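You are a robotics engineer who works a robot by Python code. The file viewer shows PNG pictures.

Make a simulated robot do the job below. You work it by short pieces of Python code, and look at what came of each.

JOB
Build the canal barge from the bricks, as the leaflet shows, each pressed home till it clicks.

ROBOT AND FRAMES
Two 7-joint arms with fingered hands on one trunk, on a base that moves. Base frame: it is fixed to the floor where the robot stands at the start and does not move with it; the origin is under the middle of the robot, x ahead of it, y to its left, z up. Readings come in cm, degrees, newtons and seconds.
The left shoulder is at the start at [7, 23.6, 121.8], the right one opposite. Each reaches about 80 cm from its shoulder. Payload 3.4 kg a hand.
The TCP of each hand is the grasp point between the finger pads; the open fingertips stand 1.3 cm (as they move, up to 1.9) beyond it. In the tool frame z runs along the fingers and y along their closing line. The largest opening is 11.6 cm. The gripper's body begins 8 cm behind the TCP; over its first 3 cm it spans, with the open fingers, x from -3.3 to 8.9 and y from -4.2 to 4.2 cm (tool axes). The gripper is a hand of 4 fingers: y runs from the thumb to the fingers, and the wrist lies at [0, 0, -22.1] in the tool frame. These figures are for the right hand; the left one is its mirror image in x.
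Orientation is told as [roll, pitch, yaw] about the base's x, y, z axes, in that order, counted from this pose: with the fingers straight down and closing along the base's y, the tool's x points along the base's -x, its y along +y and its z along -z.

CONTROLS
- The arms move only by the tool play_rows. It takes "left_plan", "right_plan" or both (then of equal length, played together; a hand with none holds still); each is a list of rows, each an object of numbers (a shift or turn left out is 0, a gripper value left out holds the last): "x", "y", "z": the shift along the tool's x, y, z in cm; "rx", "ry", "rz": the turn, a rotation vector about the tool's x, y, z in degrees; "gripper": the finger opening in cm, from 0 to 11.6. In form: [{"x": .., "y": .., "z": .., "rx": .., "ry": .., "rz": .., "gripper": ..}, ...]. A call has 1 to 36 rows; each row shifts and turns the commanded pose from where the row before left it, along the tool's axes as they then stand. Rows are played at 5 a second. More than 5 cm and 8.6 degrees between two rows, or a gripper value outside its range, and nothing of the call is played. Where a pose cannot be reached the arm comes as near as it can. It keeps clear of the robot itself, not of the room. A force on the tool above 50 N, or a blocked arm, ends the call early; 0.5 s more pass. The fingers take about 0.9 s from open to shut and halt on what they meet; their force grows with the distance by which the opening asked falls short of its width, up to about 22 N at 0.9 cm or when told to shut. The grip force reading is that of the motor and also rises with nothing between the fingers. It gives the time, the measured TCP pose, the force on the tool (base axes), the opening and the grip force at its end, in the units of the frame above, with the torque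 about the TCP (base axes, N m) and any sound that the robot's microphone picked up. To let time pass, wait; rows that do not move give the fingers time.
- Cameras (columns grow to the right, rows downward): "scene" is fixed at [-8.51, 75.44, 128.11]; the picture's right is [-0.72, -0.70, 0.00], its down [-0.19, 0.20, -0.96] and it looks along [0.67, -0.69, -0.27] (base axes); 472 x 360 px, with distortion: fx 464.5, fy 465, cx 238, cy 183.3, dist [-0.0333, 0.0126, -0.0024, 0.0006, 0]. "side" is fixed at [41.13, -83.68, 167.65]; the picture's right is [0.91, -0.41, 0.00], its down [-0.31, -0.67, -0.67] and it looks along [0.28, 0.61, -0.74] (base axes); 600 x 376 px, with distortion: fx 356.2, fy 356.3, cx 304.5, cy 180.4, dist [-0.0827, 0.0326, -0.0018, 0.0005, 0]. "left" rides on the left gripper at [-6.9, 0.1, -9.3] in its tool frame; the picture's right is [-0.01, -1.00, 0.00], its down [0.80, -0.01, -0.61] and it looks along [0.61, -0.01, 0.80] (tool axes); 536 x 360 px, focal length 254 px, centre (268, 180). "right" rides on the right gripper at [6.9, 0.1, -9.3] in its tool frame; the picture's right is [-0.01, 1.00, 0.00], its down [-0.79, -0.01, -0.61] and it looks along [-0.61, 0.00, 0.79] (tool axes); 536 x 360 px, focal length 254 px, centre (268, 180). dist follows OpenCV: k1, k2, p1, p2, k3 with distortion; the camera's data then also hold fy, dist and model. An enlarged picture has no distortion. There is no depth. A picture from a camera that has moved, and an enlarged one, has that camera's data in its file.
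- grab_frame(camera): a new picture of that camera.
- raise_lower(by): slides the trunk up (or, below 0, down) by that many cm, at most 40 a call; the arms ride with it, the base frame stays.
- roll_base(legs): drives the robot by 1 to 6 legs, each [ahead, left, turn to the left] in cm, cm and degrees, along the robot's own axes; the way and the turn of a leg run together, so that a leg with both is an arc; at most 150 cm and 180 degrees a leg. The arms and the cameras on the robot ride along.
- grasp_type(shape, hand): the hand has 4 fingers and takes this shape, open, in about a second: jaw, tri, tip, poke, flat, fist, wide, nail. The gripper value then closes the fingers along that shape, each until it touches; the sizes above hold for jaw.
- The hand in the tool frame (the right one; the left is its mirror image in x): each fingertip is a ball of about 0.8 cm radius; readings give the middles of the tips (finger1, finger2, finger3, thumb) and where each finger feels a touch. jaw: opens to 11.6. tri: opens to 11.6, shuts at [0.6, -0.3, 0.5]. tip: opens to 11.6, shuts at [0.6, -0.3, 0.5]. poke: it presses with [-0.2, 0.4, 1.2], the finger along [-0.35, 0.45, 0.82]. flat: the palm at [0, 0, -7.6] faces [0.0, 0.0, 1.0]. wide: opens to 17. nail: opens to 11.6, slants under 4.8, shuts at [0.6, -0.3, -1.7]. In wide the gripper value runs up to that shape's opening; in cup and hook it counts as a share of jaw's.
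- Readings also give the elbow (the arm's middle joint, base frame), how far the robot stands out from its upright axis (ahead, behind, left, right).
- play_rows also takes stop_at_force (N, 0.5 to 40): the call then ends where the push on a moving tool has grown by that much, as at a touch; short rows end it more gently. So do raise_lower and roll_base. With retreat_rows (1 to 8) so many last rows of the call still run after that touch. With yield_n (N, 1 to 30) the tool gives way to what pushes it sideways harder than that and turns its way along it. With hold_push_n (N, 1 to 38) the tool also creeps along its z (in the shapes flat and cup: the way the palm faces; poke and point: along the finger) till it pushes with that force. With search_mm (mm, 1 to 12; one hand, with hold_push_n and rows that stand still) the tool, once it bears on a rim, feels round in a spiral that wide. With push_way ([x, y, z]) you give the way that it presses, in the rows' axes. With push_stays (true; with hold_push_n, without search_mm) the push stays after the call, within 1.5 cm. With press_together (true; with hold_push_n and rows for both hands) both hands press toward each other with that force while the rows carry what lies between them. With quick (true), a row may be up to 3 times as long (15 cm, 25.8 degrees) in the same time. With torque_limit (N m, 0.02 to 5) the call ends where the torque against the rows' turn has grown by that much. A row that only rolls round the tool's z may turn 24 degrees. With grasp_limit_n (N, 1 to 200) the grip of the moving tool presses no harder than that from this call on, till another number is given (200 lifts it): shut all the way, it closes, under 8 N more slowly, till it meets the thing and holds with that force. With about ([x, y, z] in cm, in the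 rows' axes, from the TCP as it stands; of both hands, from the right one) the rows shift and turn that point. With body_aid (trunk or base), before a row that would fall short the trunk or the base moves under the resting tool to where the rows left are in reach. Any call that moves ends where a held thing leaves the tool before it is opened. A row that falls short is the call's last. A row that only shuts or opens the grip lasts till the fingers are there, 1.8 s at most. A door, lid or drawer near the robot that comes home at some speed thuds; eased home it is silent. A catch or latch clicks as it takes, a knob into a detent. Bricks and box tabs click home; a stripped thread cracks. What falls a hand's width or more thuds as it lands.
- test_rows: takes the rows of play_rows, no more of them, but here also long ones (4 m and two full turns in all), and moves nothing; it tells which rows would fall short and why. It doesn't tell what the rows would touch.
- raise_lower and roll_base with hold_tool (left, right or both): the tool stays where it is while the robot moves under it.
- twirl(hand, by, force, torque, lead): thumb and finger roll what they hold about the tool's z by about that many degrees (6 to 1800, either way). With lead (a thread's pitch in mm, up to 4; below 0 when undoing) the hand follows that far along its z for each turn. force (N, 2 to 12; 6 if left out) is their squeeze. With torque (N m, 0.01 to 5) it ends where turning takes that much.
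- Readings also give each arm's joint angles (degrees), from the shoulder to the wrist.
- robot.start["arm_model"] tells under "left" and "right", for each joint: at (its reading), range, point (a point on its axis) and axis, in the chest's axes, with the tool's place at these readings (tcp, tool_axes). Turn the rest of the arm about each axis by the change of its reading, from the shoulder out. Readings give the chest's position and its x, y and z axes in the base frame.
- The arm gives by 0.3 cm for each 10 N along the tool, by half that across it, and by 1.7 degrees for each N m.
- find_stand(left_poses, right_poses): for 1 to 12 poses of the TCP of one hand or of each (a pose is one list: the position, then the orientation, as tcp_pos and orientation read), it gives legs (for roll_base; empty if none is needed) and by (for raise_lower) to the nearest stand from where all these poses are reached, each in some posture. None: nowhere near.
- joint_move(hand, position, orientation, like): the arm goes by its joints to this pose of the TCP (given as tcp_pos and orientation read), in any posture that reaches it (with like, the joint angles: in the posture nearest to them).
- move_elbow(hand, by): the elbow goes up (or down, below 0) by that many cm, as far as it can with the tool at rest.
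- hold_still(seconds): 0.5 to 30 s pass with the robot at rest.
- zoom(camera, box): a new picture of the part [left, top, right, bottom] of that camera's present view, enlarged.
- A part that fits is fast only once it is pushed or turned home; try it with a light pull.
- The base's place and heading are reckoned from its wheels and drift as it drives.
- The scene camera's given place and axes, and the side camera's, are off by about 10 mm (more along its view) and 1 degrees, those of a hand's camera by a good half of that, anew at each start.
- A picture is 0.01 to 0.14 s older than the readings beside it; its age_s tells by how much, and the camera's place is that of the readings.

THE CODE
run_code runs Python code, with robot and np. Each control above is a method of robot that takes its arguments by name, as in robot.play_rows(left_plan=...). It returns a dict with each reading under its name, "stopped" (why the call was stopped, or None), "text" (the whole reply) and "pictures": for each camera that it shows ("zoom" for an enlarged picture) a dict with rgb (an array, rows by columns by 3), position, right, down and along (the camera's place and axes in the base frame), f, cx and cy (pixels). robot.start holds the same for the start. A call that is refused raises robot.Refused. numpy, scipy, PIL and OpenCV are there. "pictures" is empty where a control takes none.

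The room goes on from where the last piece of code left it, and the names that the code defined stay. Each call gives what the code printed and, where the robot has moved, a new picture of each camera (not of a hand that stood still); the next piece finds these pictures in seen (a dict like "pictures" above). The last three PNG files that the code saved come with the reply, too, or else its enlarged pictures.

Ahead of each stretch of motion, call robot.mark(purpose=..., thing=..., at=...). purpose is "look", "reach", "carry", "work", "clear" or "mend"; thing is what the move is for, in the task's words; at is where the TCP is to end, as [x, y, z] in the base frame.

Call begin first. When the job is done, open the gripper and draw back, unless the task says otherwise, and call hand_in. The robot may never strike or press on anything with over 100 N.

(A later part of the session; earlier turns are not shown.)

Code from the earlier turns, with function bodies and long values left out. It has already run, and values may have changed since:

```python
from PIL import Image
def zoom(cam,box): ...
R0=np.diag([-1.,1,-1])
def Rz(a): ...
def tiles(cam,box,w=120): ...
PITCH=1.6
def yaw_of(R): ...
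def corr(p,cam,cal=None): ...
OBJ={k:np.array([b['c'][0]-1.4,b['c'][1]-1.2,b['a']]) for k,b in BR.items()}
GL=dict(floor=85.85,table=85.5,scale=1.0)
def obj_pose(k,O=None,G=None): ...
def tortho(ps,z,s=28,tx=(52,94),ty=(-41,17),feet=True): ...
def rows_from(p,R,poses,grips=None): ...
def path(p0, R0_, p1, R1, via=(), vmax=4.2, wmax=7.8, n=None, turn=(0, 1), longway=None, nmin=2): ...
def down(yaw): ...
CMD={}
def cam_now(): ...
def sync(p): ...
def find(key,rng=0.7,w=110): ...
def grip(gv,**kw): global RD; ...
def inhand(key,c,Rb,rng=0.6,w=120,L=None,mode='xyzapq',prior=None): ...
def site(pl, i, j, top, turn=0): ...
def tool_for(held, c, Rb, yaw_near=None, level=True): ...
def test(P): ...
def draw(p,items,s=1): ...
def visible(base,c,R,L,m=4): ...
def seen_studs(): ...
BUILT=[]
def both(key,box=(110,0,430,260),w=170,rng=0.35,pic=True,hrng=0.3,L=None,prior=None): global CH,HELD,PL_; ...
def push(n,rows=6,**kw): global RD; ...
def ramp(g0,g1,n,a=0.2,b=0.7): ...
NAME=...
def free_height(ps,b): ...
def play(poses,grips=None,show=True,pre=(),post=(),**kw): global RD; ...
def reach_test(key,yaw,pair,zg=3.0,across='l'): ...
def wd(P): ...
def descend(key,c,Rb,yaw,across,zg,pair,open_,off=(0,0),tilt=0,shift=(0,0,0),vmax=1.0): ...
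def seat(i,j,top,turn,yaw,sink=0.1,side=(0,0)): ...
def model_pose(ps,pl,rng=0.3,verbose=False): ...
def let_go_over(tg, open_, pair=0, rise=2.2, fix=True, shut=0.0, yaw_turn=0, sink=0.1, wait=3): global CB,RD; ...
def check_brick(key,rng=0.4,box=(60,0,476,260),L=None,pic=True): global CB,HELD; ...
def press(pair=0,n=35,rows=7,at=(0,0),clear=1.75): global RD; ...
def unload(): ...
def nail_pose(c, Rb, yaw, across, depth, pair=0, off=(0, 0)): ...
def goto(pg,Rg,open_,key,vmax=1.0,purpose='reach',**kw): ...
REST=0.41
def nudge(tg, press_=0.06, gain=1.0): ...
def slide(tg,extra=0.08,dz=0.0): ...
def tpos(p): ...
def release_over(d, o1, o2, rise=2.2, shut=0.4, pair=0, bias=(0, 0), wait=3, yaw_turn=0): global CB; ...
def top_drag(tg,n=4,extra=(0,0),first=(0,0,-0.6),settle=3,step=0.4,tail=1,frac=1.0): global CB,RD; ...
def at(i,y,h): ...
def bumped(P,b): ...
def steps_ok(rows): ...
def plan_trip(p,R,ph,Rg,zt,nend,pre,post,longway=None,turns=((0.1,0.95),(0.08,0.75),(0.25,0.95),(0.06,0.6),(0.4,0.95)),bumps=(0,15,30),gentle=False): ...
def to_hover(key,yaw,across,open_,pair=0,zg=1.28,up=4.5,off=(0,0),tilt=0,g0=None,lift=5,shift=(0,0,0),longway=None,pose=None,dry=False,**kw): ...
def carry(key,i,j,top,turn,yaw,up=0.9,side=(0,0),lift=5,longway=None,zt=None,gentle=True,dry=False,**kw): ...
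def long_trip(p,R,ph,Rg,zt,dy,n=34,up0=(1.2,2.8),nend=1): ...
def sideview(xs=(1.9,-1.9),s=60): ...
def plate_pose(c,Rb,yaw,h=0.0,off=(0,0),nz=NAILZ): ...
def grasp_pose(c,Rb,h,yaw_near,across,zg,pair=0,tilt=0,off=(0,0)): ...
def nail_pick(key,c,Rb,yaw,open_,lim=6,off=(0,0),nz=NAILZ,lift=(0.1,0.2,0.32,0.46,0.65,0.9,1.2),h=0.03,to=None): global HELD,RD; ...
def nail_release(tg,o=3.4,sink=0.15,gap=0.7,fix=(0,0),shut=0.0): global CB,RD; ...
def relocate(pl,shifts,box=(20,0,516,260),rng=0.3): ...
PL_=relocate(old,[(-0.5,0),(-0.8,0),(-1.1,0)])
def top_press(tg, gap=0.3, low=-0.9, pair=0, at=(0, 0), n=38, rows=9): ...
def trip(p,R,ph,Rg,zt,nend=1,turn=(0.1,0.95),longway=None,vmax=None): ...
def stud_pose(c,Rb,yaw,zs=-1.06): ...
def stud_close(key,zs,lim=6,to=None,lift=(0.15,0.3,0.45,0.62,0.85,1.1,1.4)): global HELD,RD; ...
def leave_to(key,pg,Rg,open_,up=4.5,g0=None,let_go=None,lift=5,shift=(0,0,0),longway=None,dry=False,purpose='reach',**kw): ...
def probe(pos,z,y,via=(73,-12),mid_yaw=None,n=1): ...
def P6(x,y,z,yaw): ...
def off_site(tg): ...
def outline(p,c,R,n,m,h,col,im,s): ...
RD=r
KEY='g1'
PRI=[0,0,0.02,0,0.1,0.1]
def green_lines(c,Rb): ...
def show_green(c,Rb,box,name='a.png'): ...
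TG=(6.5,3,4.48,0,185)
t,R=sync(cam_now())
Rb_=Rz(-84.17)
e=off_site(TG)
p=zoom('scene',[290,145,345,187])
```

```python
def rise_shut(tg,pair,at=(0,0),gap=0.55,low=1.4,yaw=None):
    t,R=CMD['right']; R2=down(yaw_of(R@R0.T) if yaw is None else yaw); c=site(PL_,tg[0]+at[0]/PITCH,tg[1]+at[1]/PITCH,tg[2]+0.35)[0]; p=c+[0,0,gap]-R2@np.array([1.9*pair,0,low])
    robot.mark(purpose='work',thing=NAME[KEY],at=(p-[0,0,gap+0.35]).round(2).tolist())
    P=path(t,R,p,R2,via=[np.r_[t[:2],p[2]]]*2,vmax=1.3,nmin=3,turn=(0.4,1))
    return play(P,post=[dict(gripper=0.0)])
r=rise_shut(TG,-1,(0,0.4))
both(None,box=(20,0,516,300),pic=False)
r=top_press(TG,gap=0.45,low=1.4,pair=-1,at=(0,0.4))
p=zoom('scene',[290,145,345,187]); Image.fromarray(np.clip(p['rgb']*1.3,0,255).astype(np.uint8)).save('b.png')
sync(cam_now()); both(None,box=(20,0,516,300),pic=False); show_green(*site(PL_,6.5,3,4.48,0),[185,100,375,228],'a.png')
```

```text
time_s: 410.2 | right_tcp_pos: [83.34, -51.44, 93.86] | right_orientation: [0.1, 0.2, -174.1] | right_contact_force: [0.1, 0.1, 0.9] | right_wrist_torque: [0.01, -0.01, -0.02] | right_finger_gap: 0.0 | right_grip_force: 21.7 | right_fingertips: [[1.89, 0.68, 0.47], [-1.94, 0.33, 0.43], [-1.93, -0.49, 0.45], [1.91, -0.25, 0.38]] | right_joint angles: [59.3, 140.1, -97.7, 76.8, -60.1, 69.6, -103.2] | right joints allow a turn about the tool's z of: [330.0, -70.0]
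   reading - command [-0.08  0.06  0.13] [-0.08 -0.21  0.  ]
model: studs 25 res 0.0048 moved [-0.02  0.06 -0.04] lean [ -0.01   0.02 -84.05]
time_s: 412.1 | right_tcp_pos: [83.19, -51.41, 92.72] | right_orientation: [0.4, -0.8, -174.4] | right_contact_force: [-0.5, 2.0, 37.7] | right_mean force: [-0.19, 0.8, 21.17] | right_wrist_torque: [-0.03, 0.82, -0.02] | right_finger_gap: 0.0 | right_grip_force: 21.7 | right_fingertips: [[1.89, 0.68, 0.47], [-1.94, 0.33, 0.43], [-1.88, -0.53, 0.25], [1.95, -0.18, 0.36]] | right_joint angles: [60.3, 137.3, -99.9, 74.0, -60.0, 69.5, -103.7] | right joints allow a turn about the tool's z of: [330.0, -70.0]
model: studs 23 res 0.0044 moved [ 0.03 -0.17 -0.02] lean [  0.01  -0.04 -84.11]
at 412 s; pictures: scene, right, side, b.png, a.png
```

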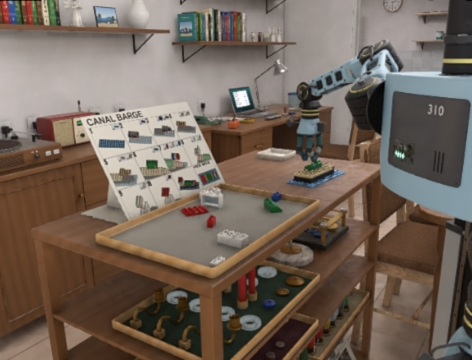

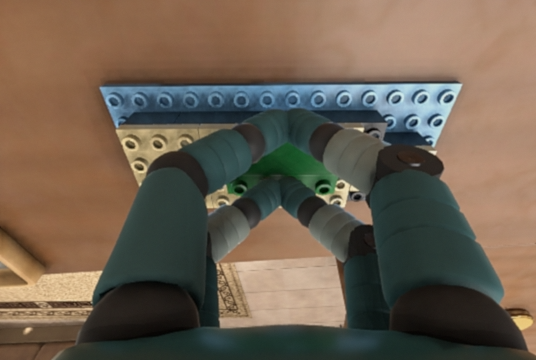

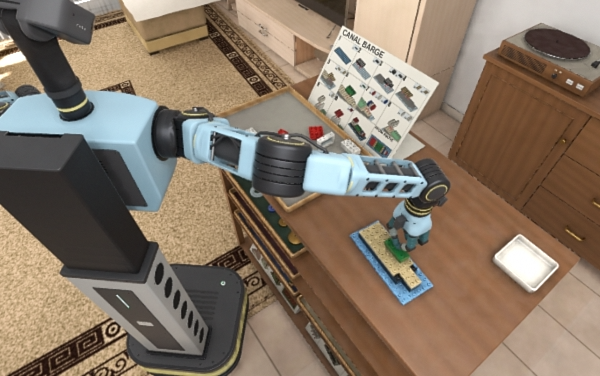

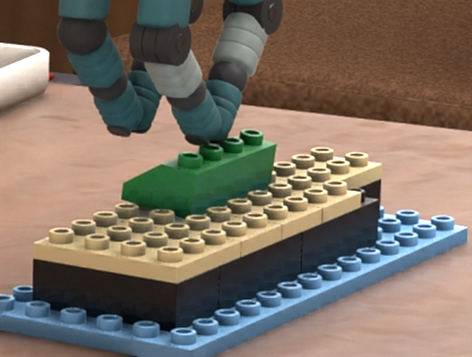

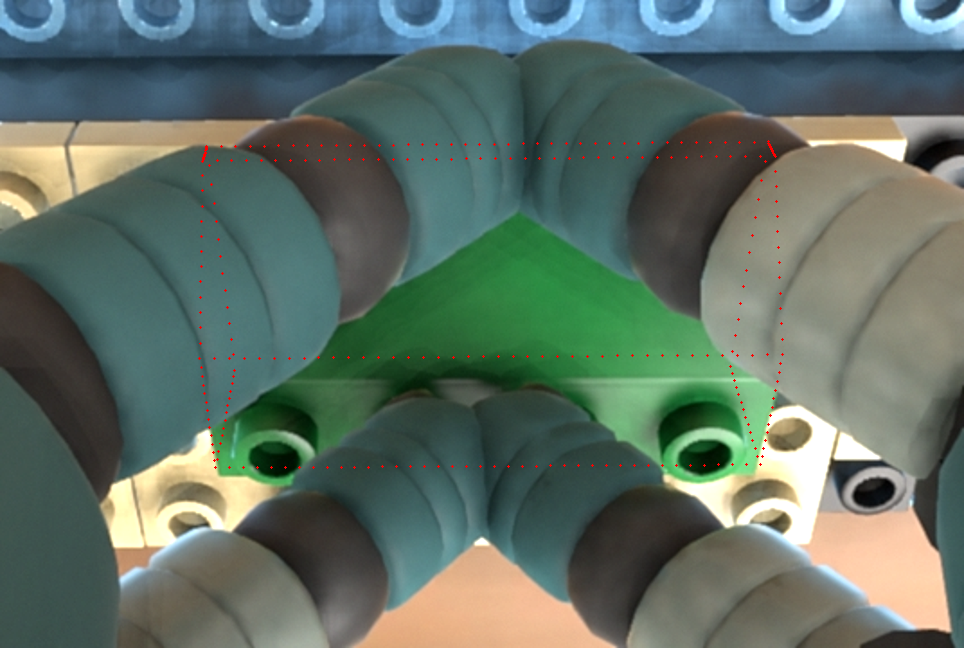

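```python
pa,R=sync(cam_now()); unload(); p,R=CMD['right']; R2=down(185.9)
c=site(PL_,6.5,3+0.9/1.6,4.48)[0]; q=c+[0,0,0.42]-R2@np.array([-1.9,0,1.4]); print(pa,p,q)
robot.mark(purpose='mend',thing=NAME['g1'],at=(q-[0,0,.75]).round(2).tolist())
r=play([(p+(pa-p)*.55,R),(pa+[0,0,.1],R2),(np.r_[pa[:2],q[2]+.1],R2),(q,R2),(q,R2)],show=False)
t,R=sync(cam_now()); print('pair at local y',(PL_[1].T@(t+R@np.array([-1.9,0,1.4])-site(PL_,6.5,3,4.48)[0])).round(2))
r=push(38,10)
p=zoom('scene',[290,145,345,187]); Image.fromarray(np.clip(p['rgb']*1.3,0,255).astype(np.uint8)).save('b.png')
sync(cam_now()); both(None,box=(20,0,516,300),pic=False); show_green(*site(PL_,6.5,3,4.48,0),[185,100,375,228],'a.png')
```

```text
[ 83.19 -51.52  92.72] [ 83.18 -51.55  91.21] [ 83.92 -51.56  93.19]
pair at local y [0.08 1.17 0.57]
time_s: 416.3 | right_tcp_pos: [84.15, -51.44, 88.91] | right_orientation: [-0.3, -0.5, -173.9] | right_contact_force: [-0.8, 0.9, 0.6] | right_mean force: [1.95, -0.54, 5.39] | right_wrist_torque: [0.0, 0.01, 0.03] | right_finger_gap: 0.0 | right_grip_force: 21.9 | right_fingertips: [[1.89, 0.68, 0.47], [-1.94, 0.33, 0.43], [-1.91, -0.48, 0.44], [1.95, -0.18, 0.36]] | right_touch: [-, -, [-2.71, -1.69, -1.02], -] | right_joint angles: [63.2, 134.1, -104.9, 72.2, -59.8, 65.5, -104.5] | right joints allow a turn about the tool's z of: [320.0, -70.0] | heard: click
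model: studs 2 res 0.0 moved [-0.25  0.03  0.07] lean [  0.     0.   -84.76]
at 416 s; pictures: scene, right, side, b.png, a.png
```

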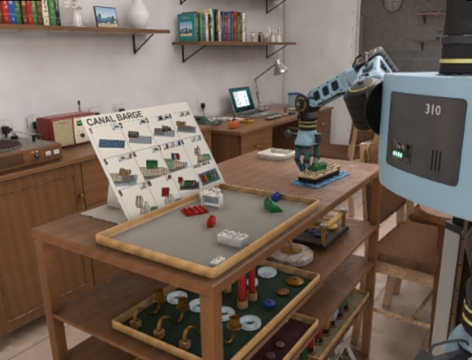

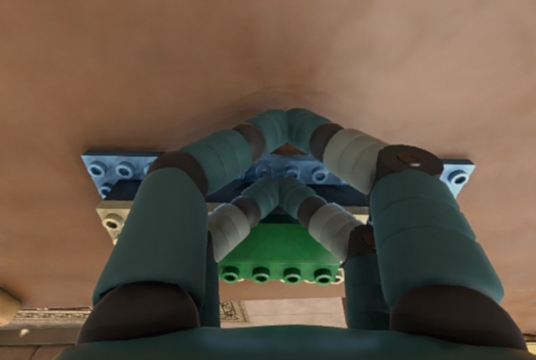

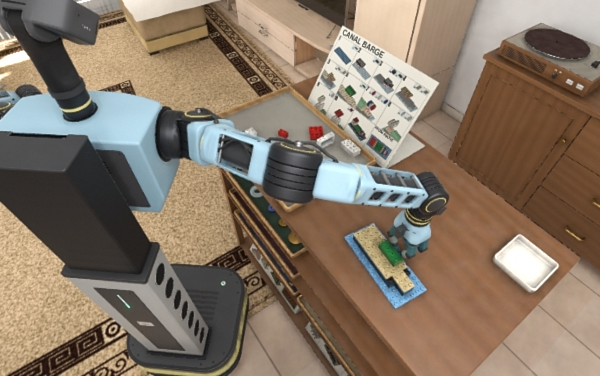

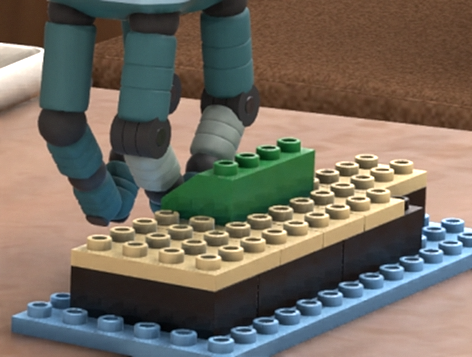

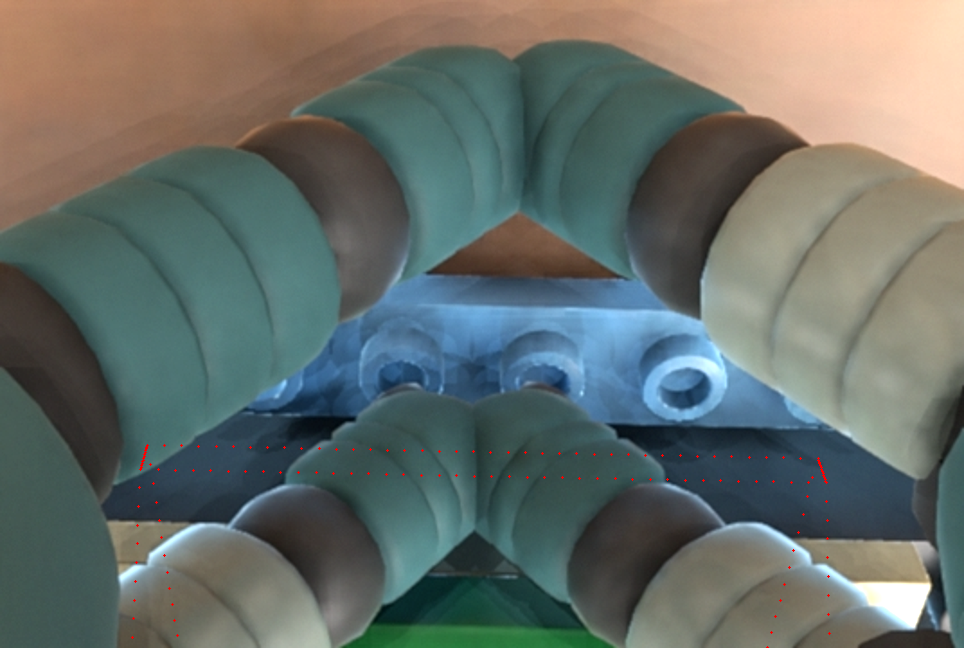

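```python
t,R=sync(cam_now()); away=Rz(-84)@np.array([0,1.0,0])
robot.mark(purpose='clear',thing=NAME['g1'],at=(t+[0,0,6.5]).round(1).tolist())
R2=down(175)
P=path(t,R,t+[-2.5,0.5,6.8],R2,via=[t+away*0.6+[0,0,2],t+away*.4+[0,0,6.5]],vmax=2.2,turn=(0.6,1)); test(P)
r=play(P,ramp(0,7.4,len(P),0.6,1.0))
BUILT.append(dict(key='g1',i=(5,8),j=(3,4),top=4.48,sj=3))
old=(np.array([80.3,-52.0,86.95]),Rz(-84.6)); print(PL_[0])
old=(np.array([PL_[0][0]+0.25,PL_[0][1],86.95]),Rz(-85.2))
PL_=relocate(old,[(a,b) for a in (0,0.4,-0.4) for b in (-1.8,-2.2,-2.6)],rng=0.35)
Image.fromarray(draw(cam_now(),[(PL_[0],PL_[1],seen_studs(),(255,0,0))],1.8)).save('a.png'); print(PL_[0],yaw_of(PL_[1]))
```

```text
['every row is in reach', 'right fingertips at the last pose, as now bent (base frame): [[83.5, -51.9, 95.1], [79.7, -51.3, 95.2], [79.8, -50.4, 95.2], [83.5, -51.0, 95.2]]']
time_s: 418.1 | right_tcp_pos: [81.62, -50.98, 95.75] | right_orientation: [0.2, 0.0, 175.4] | right_contact_force: [-0.1, -0.5, 0.0] | right_wrist_torque: [0.01, -0.01, 0.01] | right_finger_gap: 7.41 | right_grip_force: 0.1 | right_fingertips: [[1.89, 4.41, 0.52], [-1.95, 4.41, 0.45], [-1.95, -4.4, 0.52], [1.88, -4.37, 0.48]] | right_joint angles: [54.9, 144.6, -96.3, 82.3, -57.0, 68.9, -92.5] | right joints allow a turn about the tool's z of: [320.0, -80.0]
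   reading - command [-0.04  0.07  0.13] [-0.2   0.02  0.4 ]
[ 80.09 -51.91  86.95]
(0, -1.8) 41 0.0067 [ 0.01 -1.88  0.03]
(0, -2.2) 41 0.0067 [ 0.01 -1.88  0.03]
(0, -2.6) 1 0.0 [-0.06 -2.56 -0.35]
(0.4, -1.8) 5 0.0025 [ 0.01 -0.29  1.95]
(0.4, -2.2) 3 0.0008 [ 0.01 -0.28  2.6 ]
(0.4, -2.6) 1 0.0 [ 0.34 -1.86  0.51]
(-0.4, -1.8) 11 0.0088 [-0.04 -1.82 -0.14]
(-0.4, -2.2) 7 0.0033 [ 0.01 -0.28  2.6 ]
(-0.4, -2.6) 2 0.0 [-0.3  -0.58  2.01]
[ 78.47 -52.08  86.98] -85.05553331666661
at 418 s; pictures: scene, right, side, a.png
```

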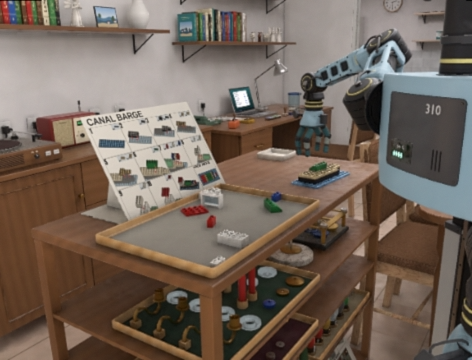

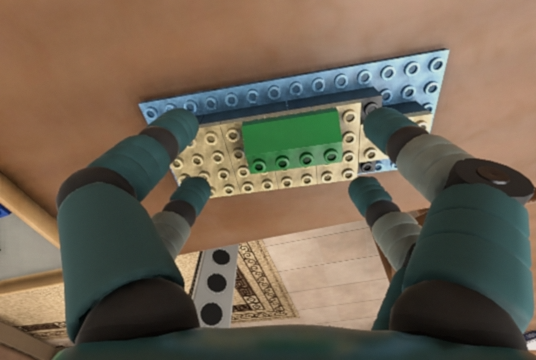

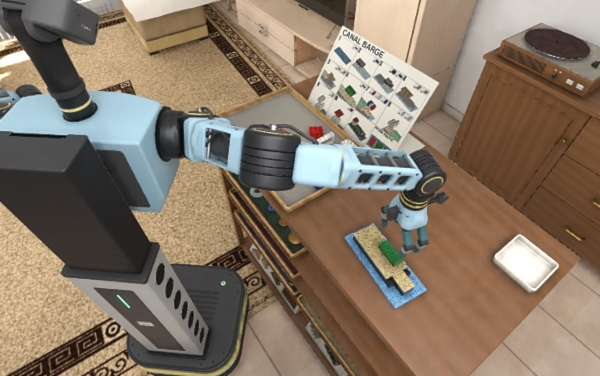

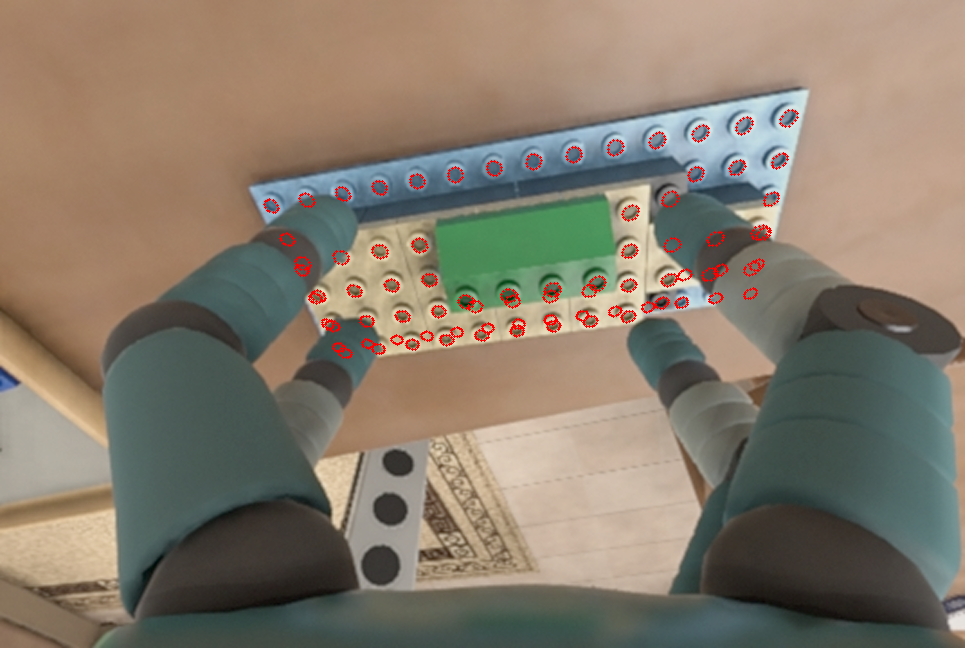

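```python
ps=[corr(p,'right') for p in tiles('right',[200,90,380,200],110)]; free_height(ps,BUILT[-1])
show_green(*site(PL_,6.5,3,4.48,0),[225,95,365,189],'a.png')
p=zoom('scene',[295,150,345,188]); Image.fromarray(np.clip(p['rgb']*1.4,0,255).astype(np.uint8)).save('b.png')
KEY='g2'; c,Rb=obj_pose('g2'); p,R=sync(cam_now())
for yaw,pair in ((239.5,1),(59.5,-1)):
    pg,Rg=grasp_pose(c,Rb,1.92,yaw,'l',1.15,pair,0,(0.1,0.45)); ph=pg+[0,0,4.5]
    for via in ([],[[82,-25,94]],[[88,-10,94]],[[72,-45,92]],[[92,0,94],[80,0,93]]):
        for vm in (4.2,2.4):
            P=path(p,R,ph,Rg,via=via,vmax=vm,turn=(0.05,.95))
            if len(P)>35: continue
            tr=robot.test_rows(right_plan=rows_from(p,R,P+[(pg,Rg)]))['text'].split('\n')[0]; print(yaw,via,vm,len(P),tr[:150])
```

```text
g1 studs 4 off [0.004, -0.021, -0.003] turn 0.01
239.5 [] 4.2 13 right hand would fall short: row 5, 6, 7, 8, 9, 10, 11, 12 (row 5: joint 2, 7 at its end (1 is at the shoulder); short by 0.4 cm and 1.0 degrees; anot
239.5 [] 2.4 20 right hand would fall short: row 8, 9, 10, 11, 12, 13, 14, 15, 16, 17, 18, 20 (row 8: joint 2, 7 at its end (1 is at the shoulder); short by 1.1 cm an
239.5 [[82, -25, 94]] 4.2 13 every row is in reach
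239.5 [[82, -25, 94]] 2.4 21 every row is in reach
239.5 [[88, -10, 94]] 4.2 15 every row is in reach
239.5 [[88, -10, 94]] 2.4 25 every row is in reach
239.5 [[72, -45, 92]] 4.2 13 right hand would fall short: row 6, 7, 8, 9, 10, 11, 12 (row 6: joint 2, 7 at its end (1 is at the shoulder); short by 3.7 cm and 7.0 degrees; another
239.5 [[72, -45, 92]] 2.4 21 right hand would fall short: row 9, 10, 11, 12, 13, 14, 15, 16, 17, 18, 19 (row 9: joint 2, 7 at its end (1 is at the shoulder); short by 2.1 cm and 4
239.5 [[92, 0, 94], [80, 0, 93]] 4.2 21 every row is in reach
59.5 [] 4.2 23 right hand would fall short: row 10, 11, 12, 13, 14, 15, 16, 17, 18, 19, 21 (row 10: joint 1, 2 at its end (1 is at the shoulder); short by 1.8 cm and
59.5 [] 2.4 23 right hand would fall short: row 10, 11, 12, 13, 14, 15, 16, 17, 18, 19, 21 (row 10: joint 1, 2 at its end (1 is at the shoulder); short by 1.8 cm and
59.5 [[82, -25, 94]] 4.2 23 every row is in reach
59.5 [[82, -25, 94]] 2.4 23 every row is in reach
59.5 [[88, -10, 94]] 4.2 23 every row is in reach
59.5 [[88, -10, 94]] 2.4 25 every row is in reach
59.5 [[72, -45, 92]] 4.2 23 right hand would fall short: row 10, 11, 12, 13, 14, 15, 16, 17, 18, 19, 20, 21 (row 10: joint 2 at its end (1 is at the shoulder); short by 0.6 cm an
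59.5 [[72, -45, 92]] 2.4 23 right hand would fall short: row 10, 11, 12, 13, 14, 15, 16, 17, 18, 19, 20, 21 (row 10: joint 2 at its end (1 is at the shoulder); short by 0.6 cm an
59.5 [[92, 0, 94], [80, 0, 93]] 4.2 23 every row is in reach
at 418 s; pictures: scene, side, a.png, b.png
```

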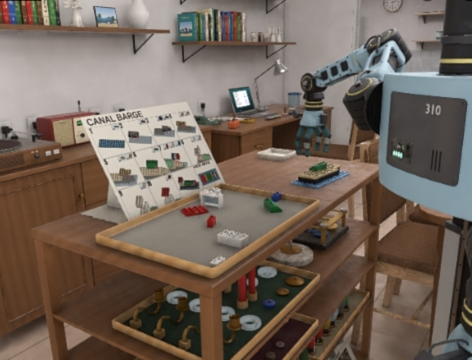

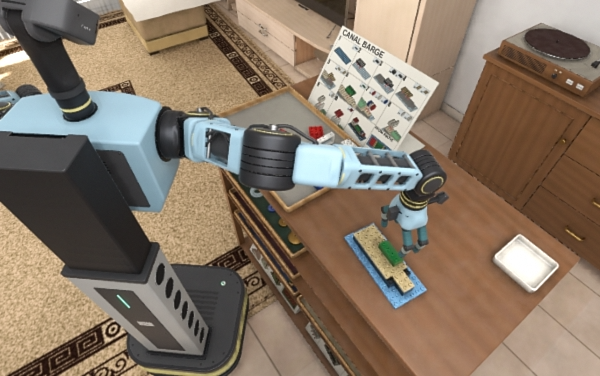

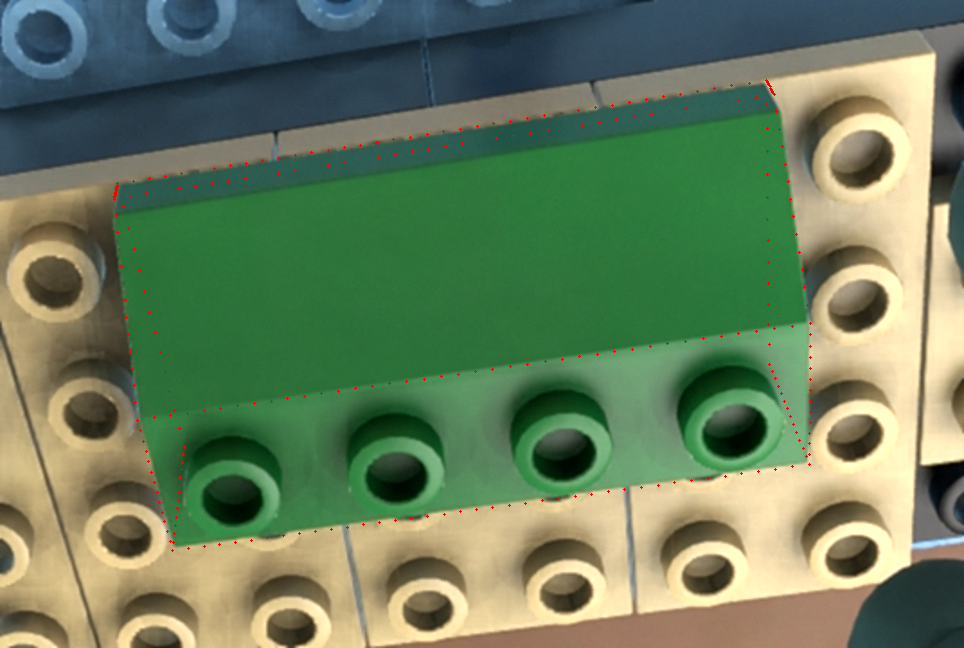

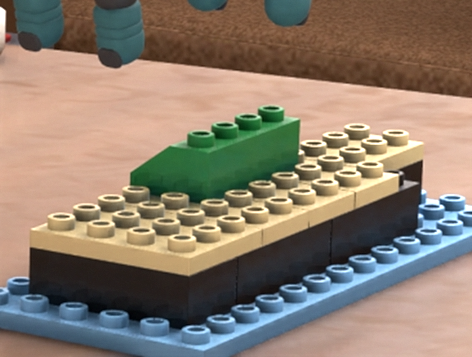

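```python
c,Rb=obj_pose('g2'); p,R=sync(cam_now())
pg,Rg=grasp_pose(c,Rb,1.92,239.5,'l',1.15,1,0,(0.1,0.45)); ph=pg+[0,0,4.5]
P=path(p,R,ph,Rg,via=[[83,-24,95]],vmax=3.4,turn=(0.05,.95)); test(P+[(pg,Rg)])
robot.mark(purpose='reach',thing=NAME['g2'],at=pg.round(1).tolist())
r=play(P,ramp(7.4,7.0,len(P)))
c,Rb,ps=find('g2')
V=[corr(p,'right') for p in tiles('right',[0,0,536,300],190)]
for k in ('t1','t2','t3','t23','t34','k1','k2','k3','k4','k5','k22','g1'): OBJ.pop(k,None)
Image.fromarray(tortho(V,GL['floor'],s=45,tx=(54,76),ty=(-42,-20))).save('a.png')
```

```text
['every row is in reach', 'right fingertips at the last pose, as now bent (base frame): [[73.4, -18.6, 87.5], [71.5, -21.8, 87.5], [63.9, -17.4, 87.5], [65.8, -14.1, 87.5]]']
time_s: 421.7 | right_tcp_pos: [68.5, -18.04, 92.57] | right_orientation: [-0.1, 0.3, -120.7] | right_contact_force: [0.3, -0.3, -1.0] | right_wrist_torque: [0.0, 0.0, -0.02] | right_finger_gap: 7.01 | right_grip_force: 0.0 | right_fingertips: [[1.95, 4.25, 0.5], [-1.9, 4.31, 0.44], [-1.83, -4.31, 0.53], [1.89, -4.28, 0.55]] | right_joint angles: [45.6, 139.3, -68.4, 143.1, -77.6, 58.8, -79.5] | right joints allow a turn about the tool's z of: [260.0, -90.0]
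   reading - command [-0.16  0.03  0.  ] [ 0.31 -0.07 -0.23]
g2 studs 4 at [ 70.04 -15.88  88.7 ] yaw 149.61 vs map [0.1  0.22 0.  ] 0.09 res 0.0013
at 422 s; pictures: scene, right, side, a.png
```

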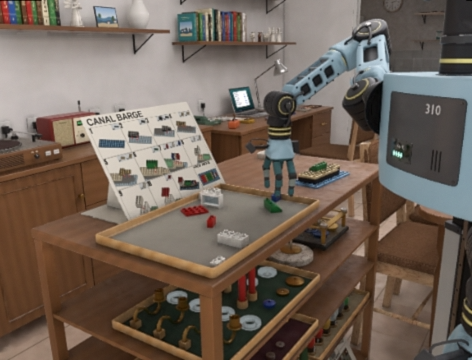

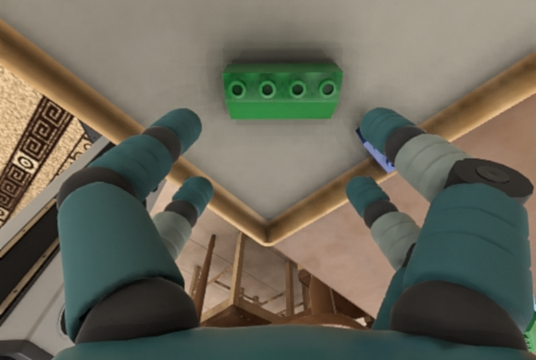

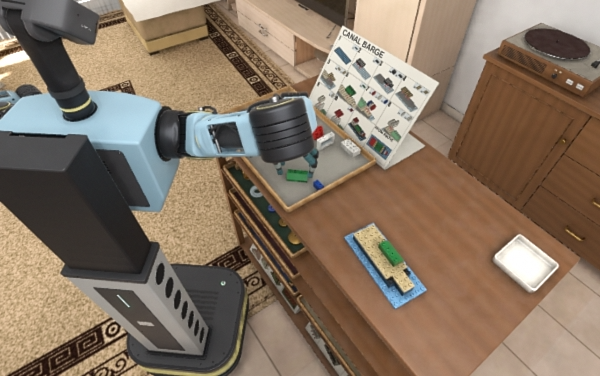

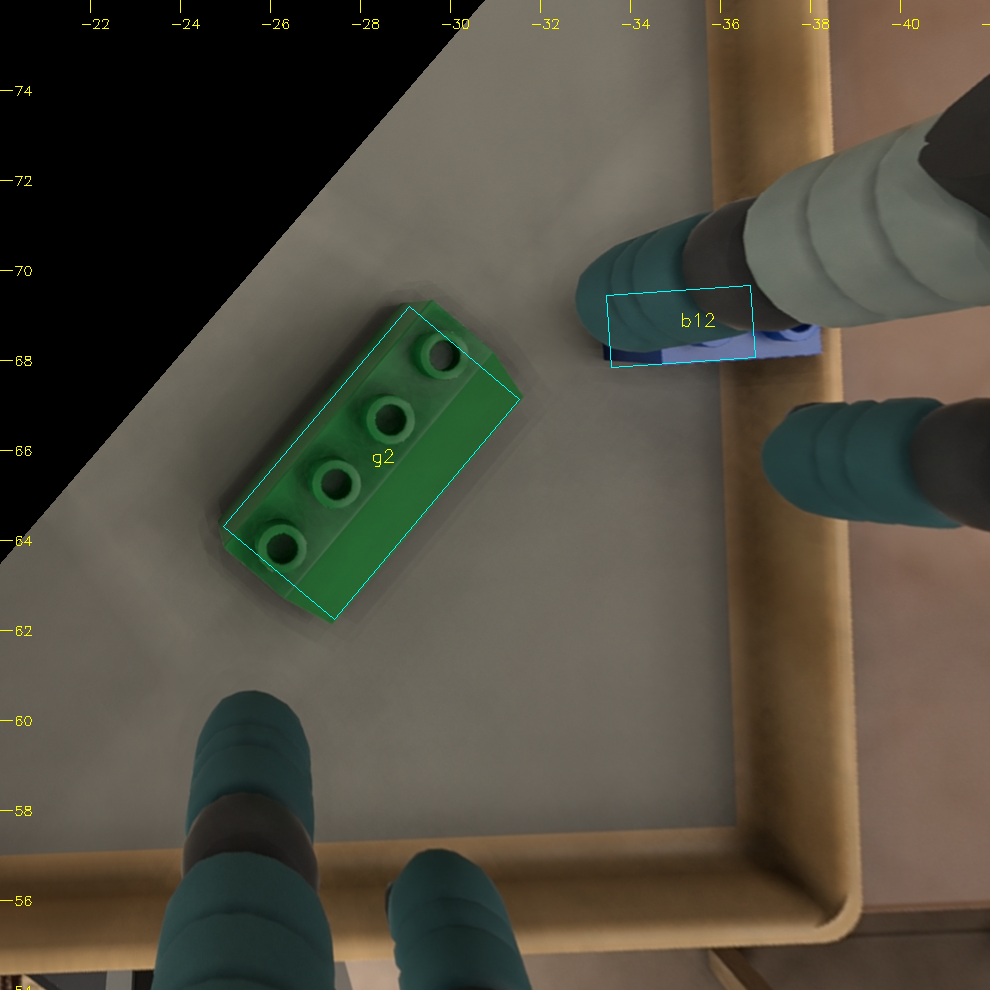

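```python
a=robot.grab_frame(camera='right')['pictures']['right']['rgb']
Image.fromarray(a).resize((1072,720),Image.LANCZOS).save('a.png')
b=robot.grab_frame(camera='side')['pictures']['side']['rgb']
Image.fromarray(b).resize((1200,752),Image.LANCZOS).save('b.png')
import os; print(sorted(os.listdir('.')))
print(OBJ)
```

```text
['.link', '.mark', '.new', '.shown', 'a.png', 'b.png', 'c.png', 'd.png', 'e.png', 'now.json', 'pics', 'printed.txt']
{'g2': array([ 69.94, -16.1 , 149.53]), 'r12': array([ 72.59,   3.02, -56.4 ]), 'b12': array([ 73.68, -23.05, -76.37]), 'w1': array([  60.84,    6.76, -168.86]), 'w2': array([ 90.21, -12.29, -80.24]), 'win': array([  83.57,   -7.16, -164.24]), 'r34': array([  83.32,   -0.62, -108.78]), 'w12': array([ 53.72,  18.  , -75.87]), 'plate': array([ 79.98, -53.15, -85.99])}
at 422 s; pictures: a.png, b.png
```

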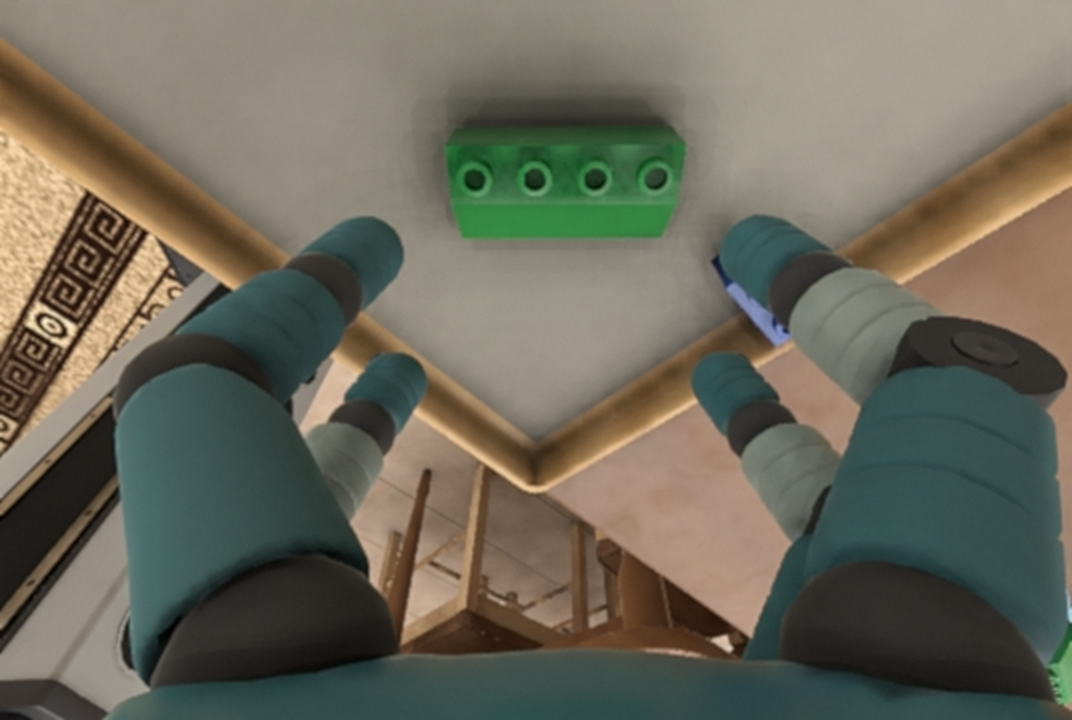

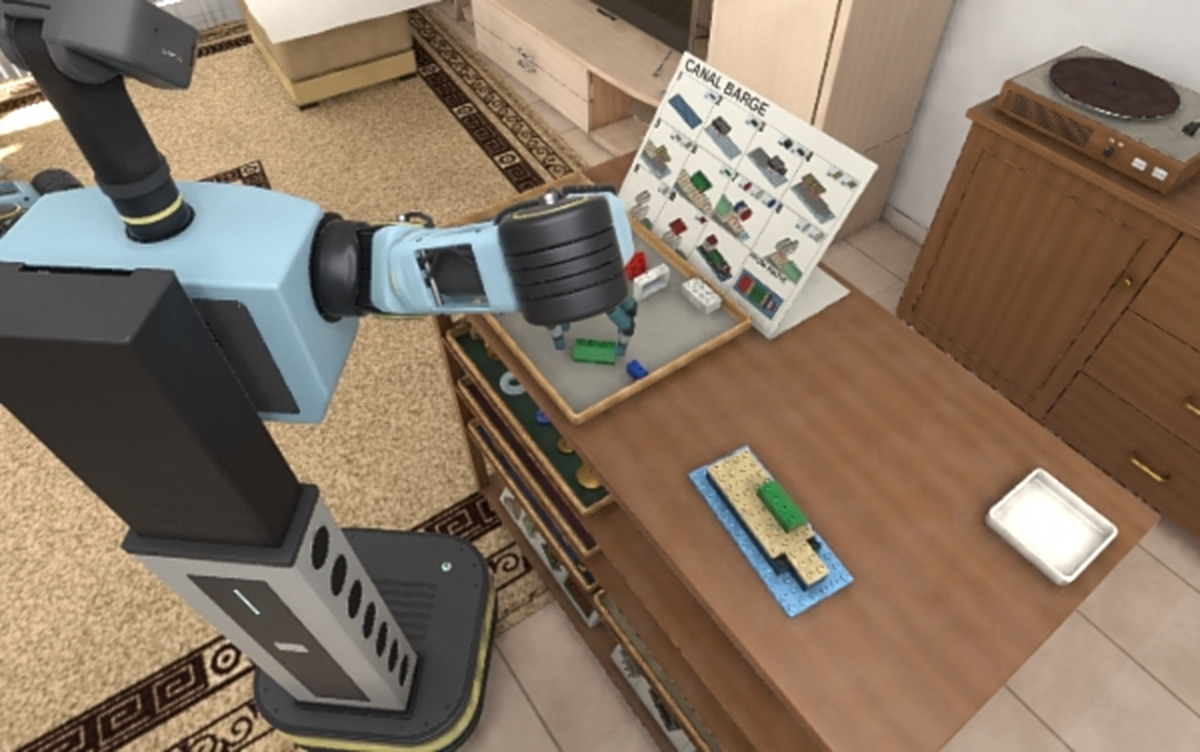

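```python
pg,Rg=grasp_pose(c,Rb,1.92,239.5,'l',1.2,1,0,(0.12,0.45))
print(c,yaw_of(Rb),pg,CMD['right'][0])
cb,Rbb=obj_pose('b12')
for gap in (6.9,):
    for sx,sy in ((1,1),(-1,1),(1,-1),(-1,-1)):
        for dzz,dy in ((0,0),(-0.7,0.3),(-1.1,0.5)):
            tip=pg+Rg@np.array([1.9*sx,sy*(gap/2+.75+dy),0.5+dzz]); l=Rbb.T@(tip-cb); l2=Rb.T@(tip-c)
            print(sx,sy,dzz,np.round(tip,2),'b12 local',np.round(l,2),'dist',round(np.linalg.norm(np.maximum(np.abs(l[:2])-[1.6,.8],0)),2),'g2 local',np.round(l2,2))
print(RD['right_fingertips'])
z=zoom('side',[285,160,335,200]); Image.fromarray(z['rgb']).resize((1200,752),Image.BICUBIC).save('b.png')
z=zoom('right',[320,90,420,190]); Image.fromarray(z['rgb']).save('a.png')
```

```text
[ 70.04 -15.88  88.7 ] 149.61202493880242 [ 68.75 -17.85  88.12] [ 68.66 -17.97  92.54]
1 1 0 [ 73.33 -18.34  87.62] b12 local [-4.66  0.77 -1.08] dist 3.06 g2 local [-4.08  0.45 -1.08]
1 1 -0.7 [ 73.59 -18.49  88.32] b12 local [-4.45  0.99 -0.38] dist 2.86 g2 local [-4.38  0.45 -0.38]
1 1 -1.1 [ 73.76 -18.59  88.72] b12 local [-4.31  1.13  0.02] dist 2.73 g2 local [-4.58  0.45  0.02]
-1 1 0 [ 71.41 -21.61  87.62] b12 local [-1.93 -1.87 -1.08] dist 1.12 g2 local [-4.08  4.25 -1.08]
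-1 1 -0.7 [ 71.67 -21.77  88.32] b12 local [-1.72 -1.65 -0.38] dist 0.86 g2 local [-4.38  4.25 -0.38]
-1 1 -1.1 [ 71.84 -21.87  88.72] b12 local [-1.58 -1.51  0.02] dist 0.71 g2 local [-4.58  4.25  0.02]
1 -1 0 [ 66.08 -14.09  87.62] b12 local [-10.5   -5.27  -1.08] dist 9.96 g2 local [ 4.32  0.45 -1.08]
1 -1 -0.7 [ 65.83 -13.93  88.32] b12 local [-10.71  -5.49  -0.38] dist 10.24 g2 local [ 4.62  0.45 -0.38]
1 -1 -1.1 [ 65.65 -13.83  88.72] b12 local [-10.85  -5.63   0.02] dist 10.43 g2 local [4.82 0.45 0.02]
-1 -1 0 [ 64.16 -17.36  87.62] b12 local [-7.77 -7.91 -1.08] dist 9.41 g2 local [ 4.32  4.25 -1.08]
-1 -1 -0.7 [ 63.9  -17.21  88.32] b12 local [-7.97 -8.13 -0.38] dist 9.71 g2 local [ 4.62  4.25 -0.38]
-1 -1 -1.1 [ 63.73 -17.11  88.72] b12 local [-8.11 -8.27  0.02] dist 9.91 g2 local [4.82 4.25 0.02]
[[1.95, 4.25, 0.5], [-1.9, 4.31, 0.44], [-1.83, -4.31, 0.53], [1.89, -4.28, 0.55]]
at 422 s; pictures: b.png, a.png
```

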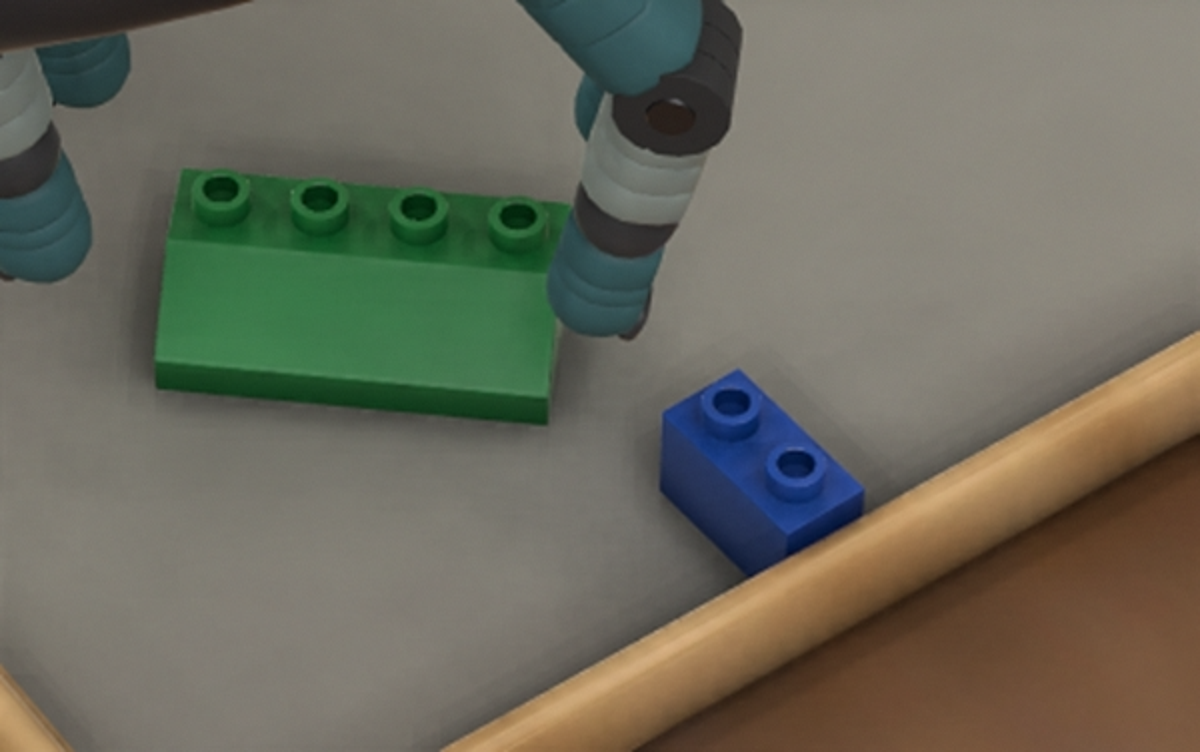

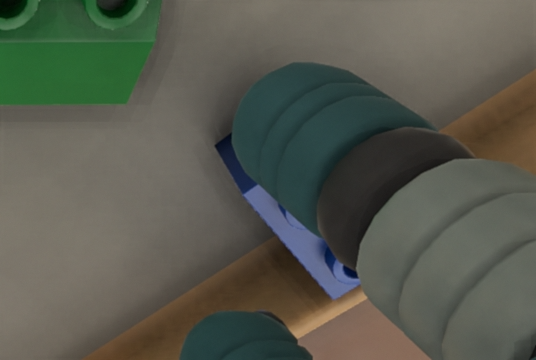

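```python
KEY='g2'; TG=(6.5,2,4.48,180,185)
pg,Rg=grasp_pose(c,Rb,1.92,239.5,'l',1.2,1,0,(0.10,0.45))
r=goto(pg,Rg,6.9,'g2')
if r['stopped'] is None and np.linalg.norm(r['right_contact_force'])<2.5:
    r=grip(5.3)
    t,R=sync(cam_now()); HELD,ps=inhand('g2',c,Rb,prior=PRI)
a=robot.grab_frame(camera='right')['pictures']['right']['rgb']
Image.fromarray(a).resize((1072,720),Image.LANCZOS).save('a.png')
```

```text
time_s: 424.0 | right_tcp_pos: [68.72, -17.91, 88.22] | right_orientation: [0.0, -0.1, -120.0] | right_contact_force: [0.4, -0.7, -0.6] | right_wrist_torque: [0.03, 0.01, 0.02] | right_finger_gap: 7.01 | right_grip_force: 0.0 | right_fingertips: [[1.95, 4.25, 0.5], [-1.9, 4.31, 0.44], [-1.83, -4.31, 0.53], [1.89, -4.28, 0.55]] | right_joint angles: [41.3, 132.5, -73.9, 141.1, -86.9, 52.8, -74.8] | right joints allow a turn about the tool's z of: [250.0, -90.0]
   reading - command [-0.04 -0.05  0.1 ] [-0.09  0.05  0.39]
time_s: 425.1 | right_tcp_pos: [68.74, -17.91, 88.21] | right_orientation: [0.0, -0.1, -120.0] | right_contact_force: [-0.4, -0.2, -0.9] | right_mean force: [0.09, -0.38, 0.05] | right_wrist_torque: [-0.01, 0.0, 0.04] | right_finger_gap: 4.59 | right_grip_force: 6.2 | right_fingertips: [[2.01, 3.82, 0.56], [-1.92, 1.03, -0.08], [-1.9, -1.04, -0.07], [1.87, -3.59, 0.34]] | right_touch: [[1.91, 3.28, 0.53], -, -, [1.84, -3.02, 0.38]] | right_joint angles: [41.3, 132.5, -73.9, 141.1, -87.0, 52.8, -74.8] | right joints allow a turn about the tool's z of: [250.0, -90.0]
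held: studs 4 res 0.0079 in tool [ 2.29  0.07 -0.58] lean [  0.    -0.03 150.1 ] world [ 69.95 -16.    88.76]
at 425 s; pictures: scene, right, side, a.png
```

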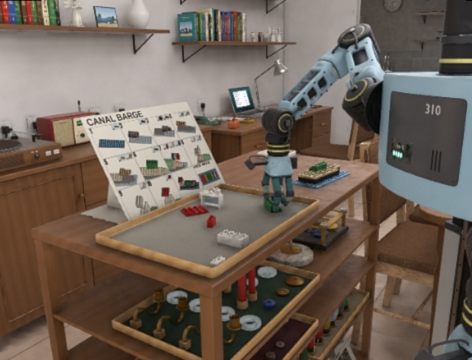

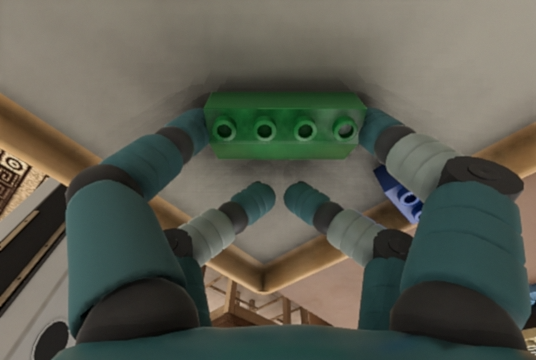

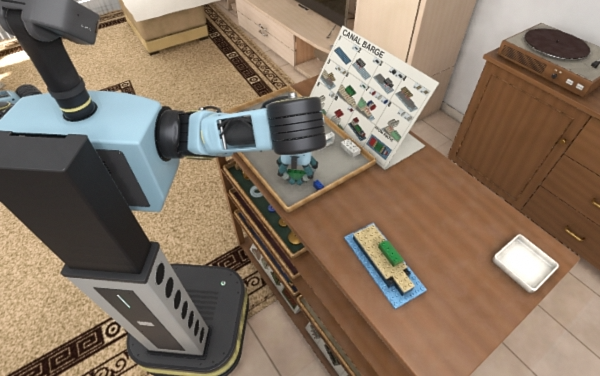

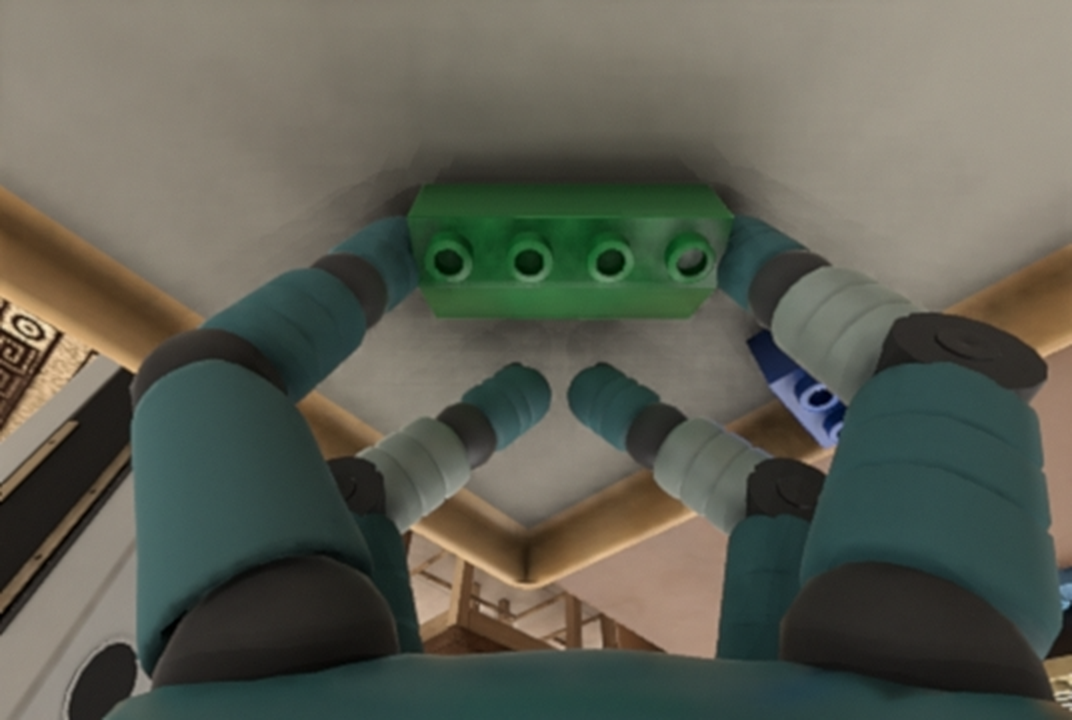

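```python
def carry_via(key,tg,up=0.9,side=(0,0),zt=None,vias=((83,-24),),turns=((0.15,0.9),(0.3,0.9),(0.12,0.7),(0.45,0.92)),vmax=4.3,longway=None,dry=False):
    i,j,top,turn,yaw=tg
    ct,Rt=site(PL_,i+side[0]/PITCH,j+side[1]/PITCH,top,turn); pt,Rt_=tool_for(HELD,ct,Rt,yaw); ph=pt+[0,0,REST+up]
    p,R=CMD['right']; zt=zt or max(p[2],ph[2])+4.5; first=None
    for v in vias:
        for tn in turns:
            pre=[(p+[0,0,0.35],R)]
            via=[np.r_[p[:2],zt]]*2+([np.r_[v,zt+1]] if v is not None else [])+[np.r_[ph[:2],zt]]*3
            P=pre+path(pre[-1][0],R,ph,Rt_,via=via,turn=tn,vmax=vmax,longway=longway)
            rows=rows_from(*CMD['right'],P+[(pt,Rt_)])
            if len(rows)>36 or not steps_ok(rows[:-1]): print('steps',len(rows)); continue
            tr=robot.test_rows(right_plan=rows)['text']
            if tr.startswith('every row'):
                print('via',v,'turn',tn,'rows',len(P),'slope toward',np.round(PL_[1].T@(Rt_@HELD[1])[:,1],2))
                if dry: return P
                robot.mark(purpose='carry',thing=NAME[key],at=pt.round(1).tolist())
                return play(P)
            first=first or tr
    raise RuntimeError(str(first)[:700])
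P=carry_via('g2',TG,up=0.9,side=(0,-0.45),vias=(None,(80,-28),(86,-26),(95,-24),(105,-22)),dry=True)
for p,R in P: print(np.round(p,1),round(yaw_of(R@R0.T),1))
```

```text
Traceback (most recent call last):
  File "code185", line 20, in <module>
    P=carry_via('g2',TG,up=0.9,side=(0,-0.45),vias=(None,(80,-28),(86,-26),(95,-24),(105,-22)),dry=True)
  File "code185", line 19, in carry_via
    raise RuntimeError(str(first)[:700])
RuntimeError: right hand would fall short: row 6, 7, 8, 9, 10, 11 (row 6: joint 2 at its end (1 is at the shoulder); short by 3.0 cm and 5.0 degrees; another posture of the arm reaches the last pose; with body_aid the robot looks for a place from which the rows are in reach)
right fingertips at the last pose, as now bent (base frame): [[77.2, -55.9, 90.4], [73.2, -53.4, 91.0], [73.0, -51.4, 91.0], [76.6, -48.5, 90.5]]
at 425 s; pictures: scene, side
```

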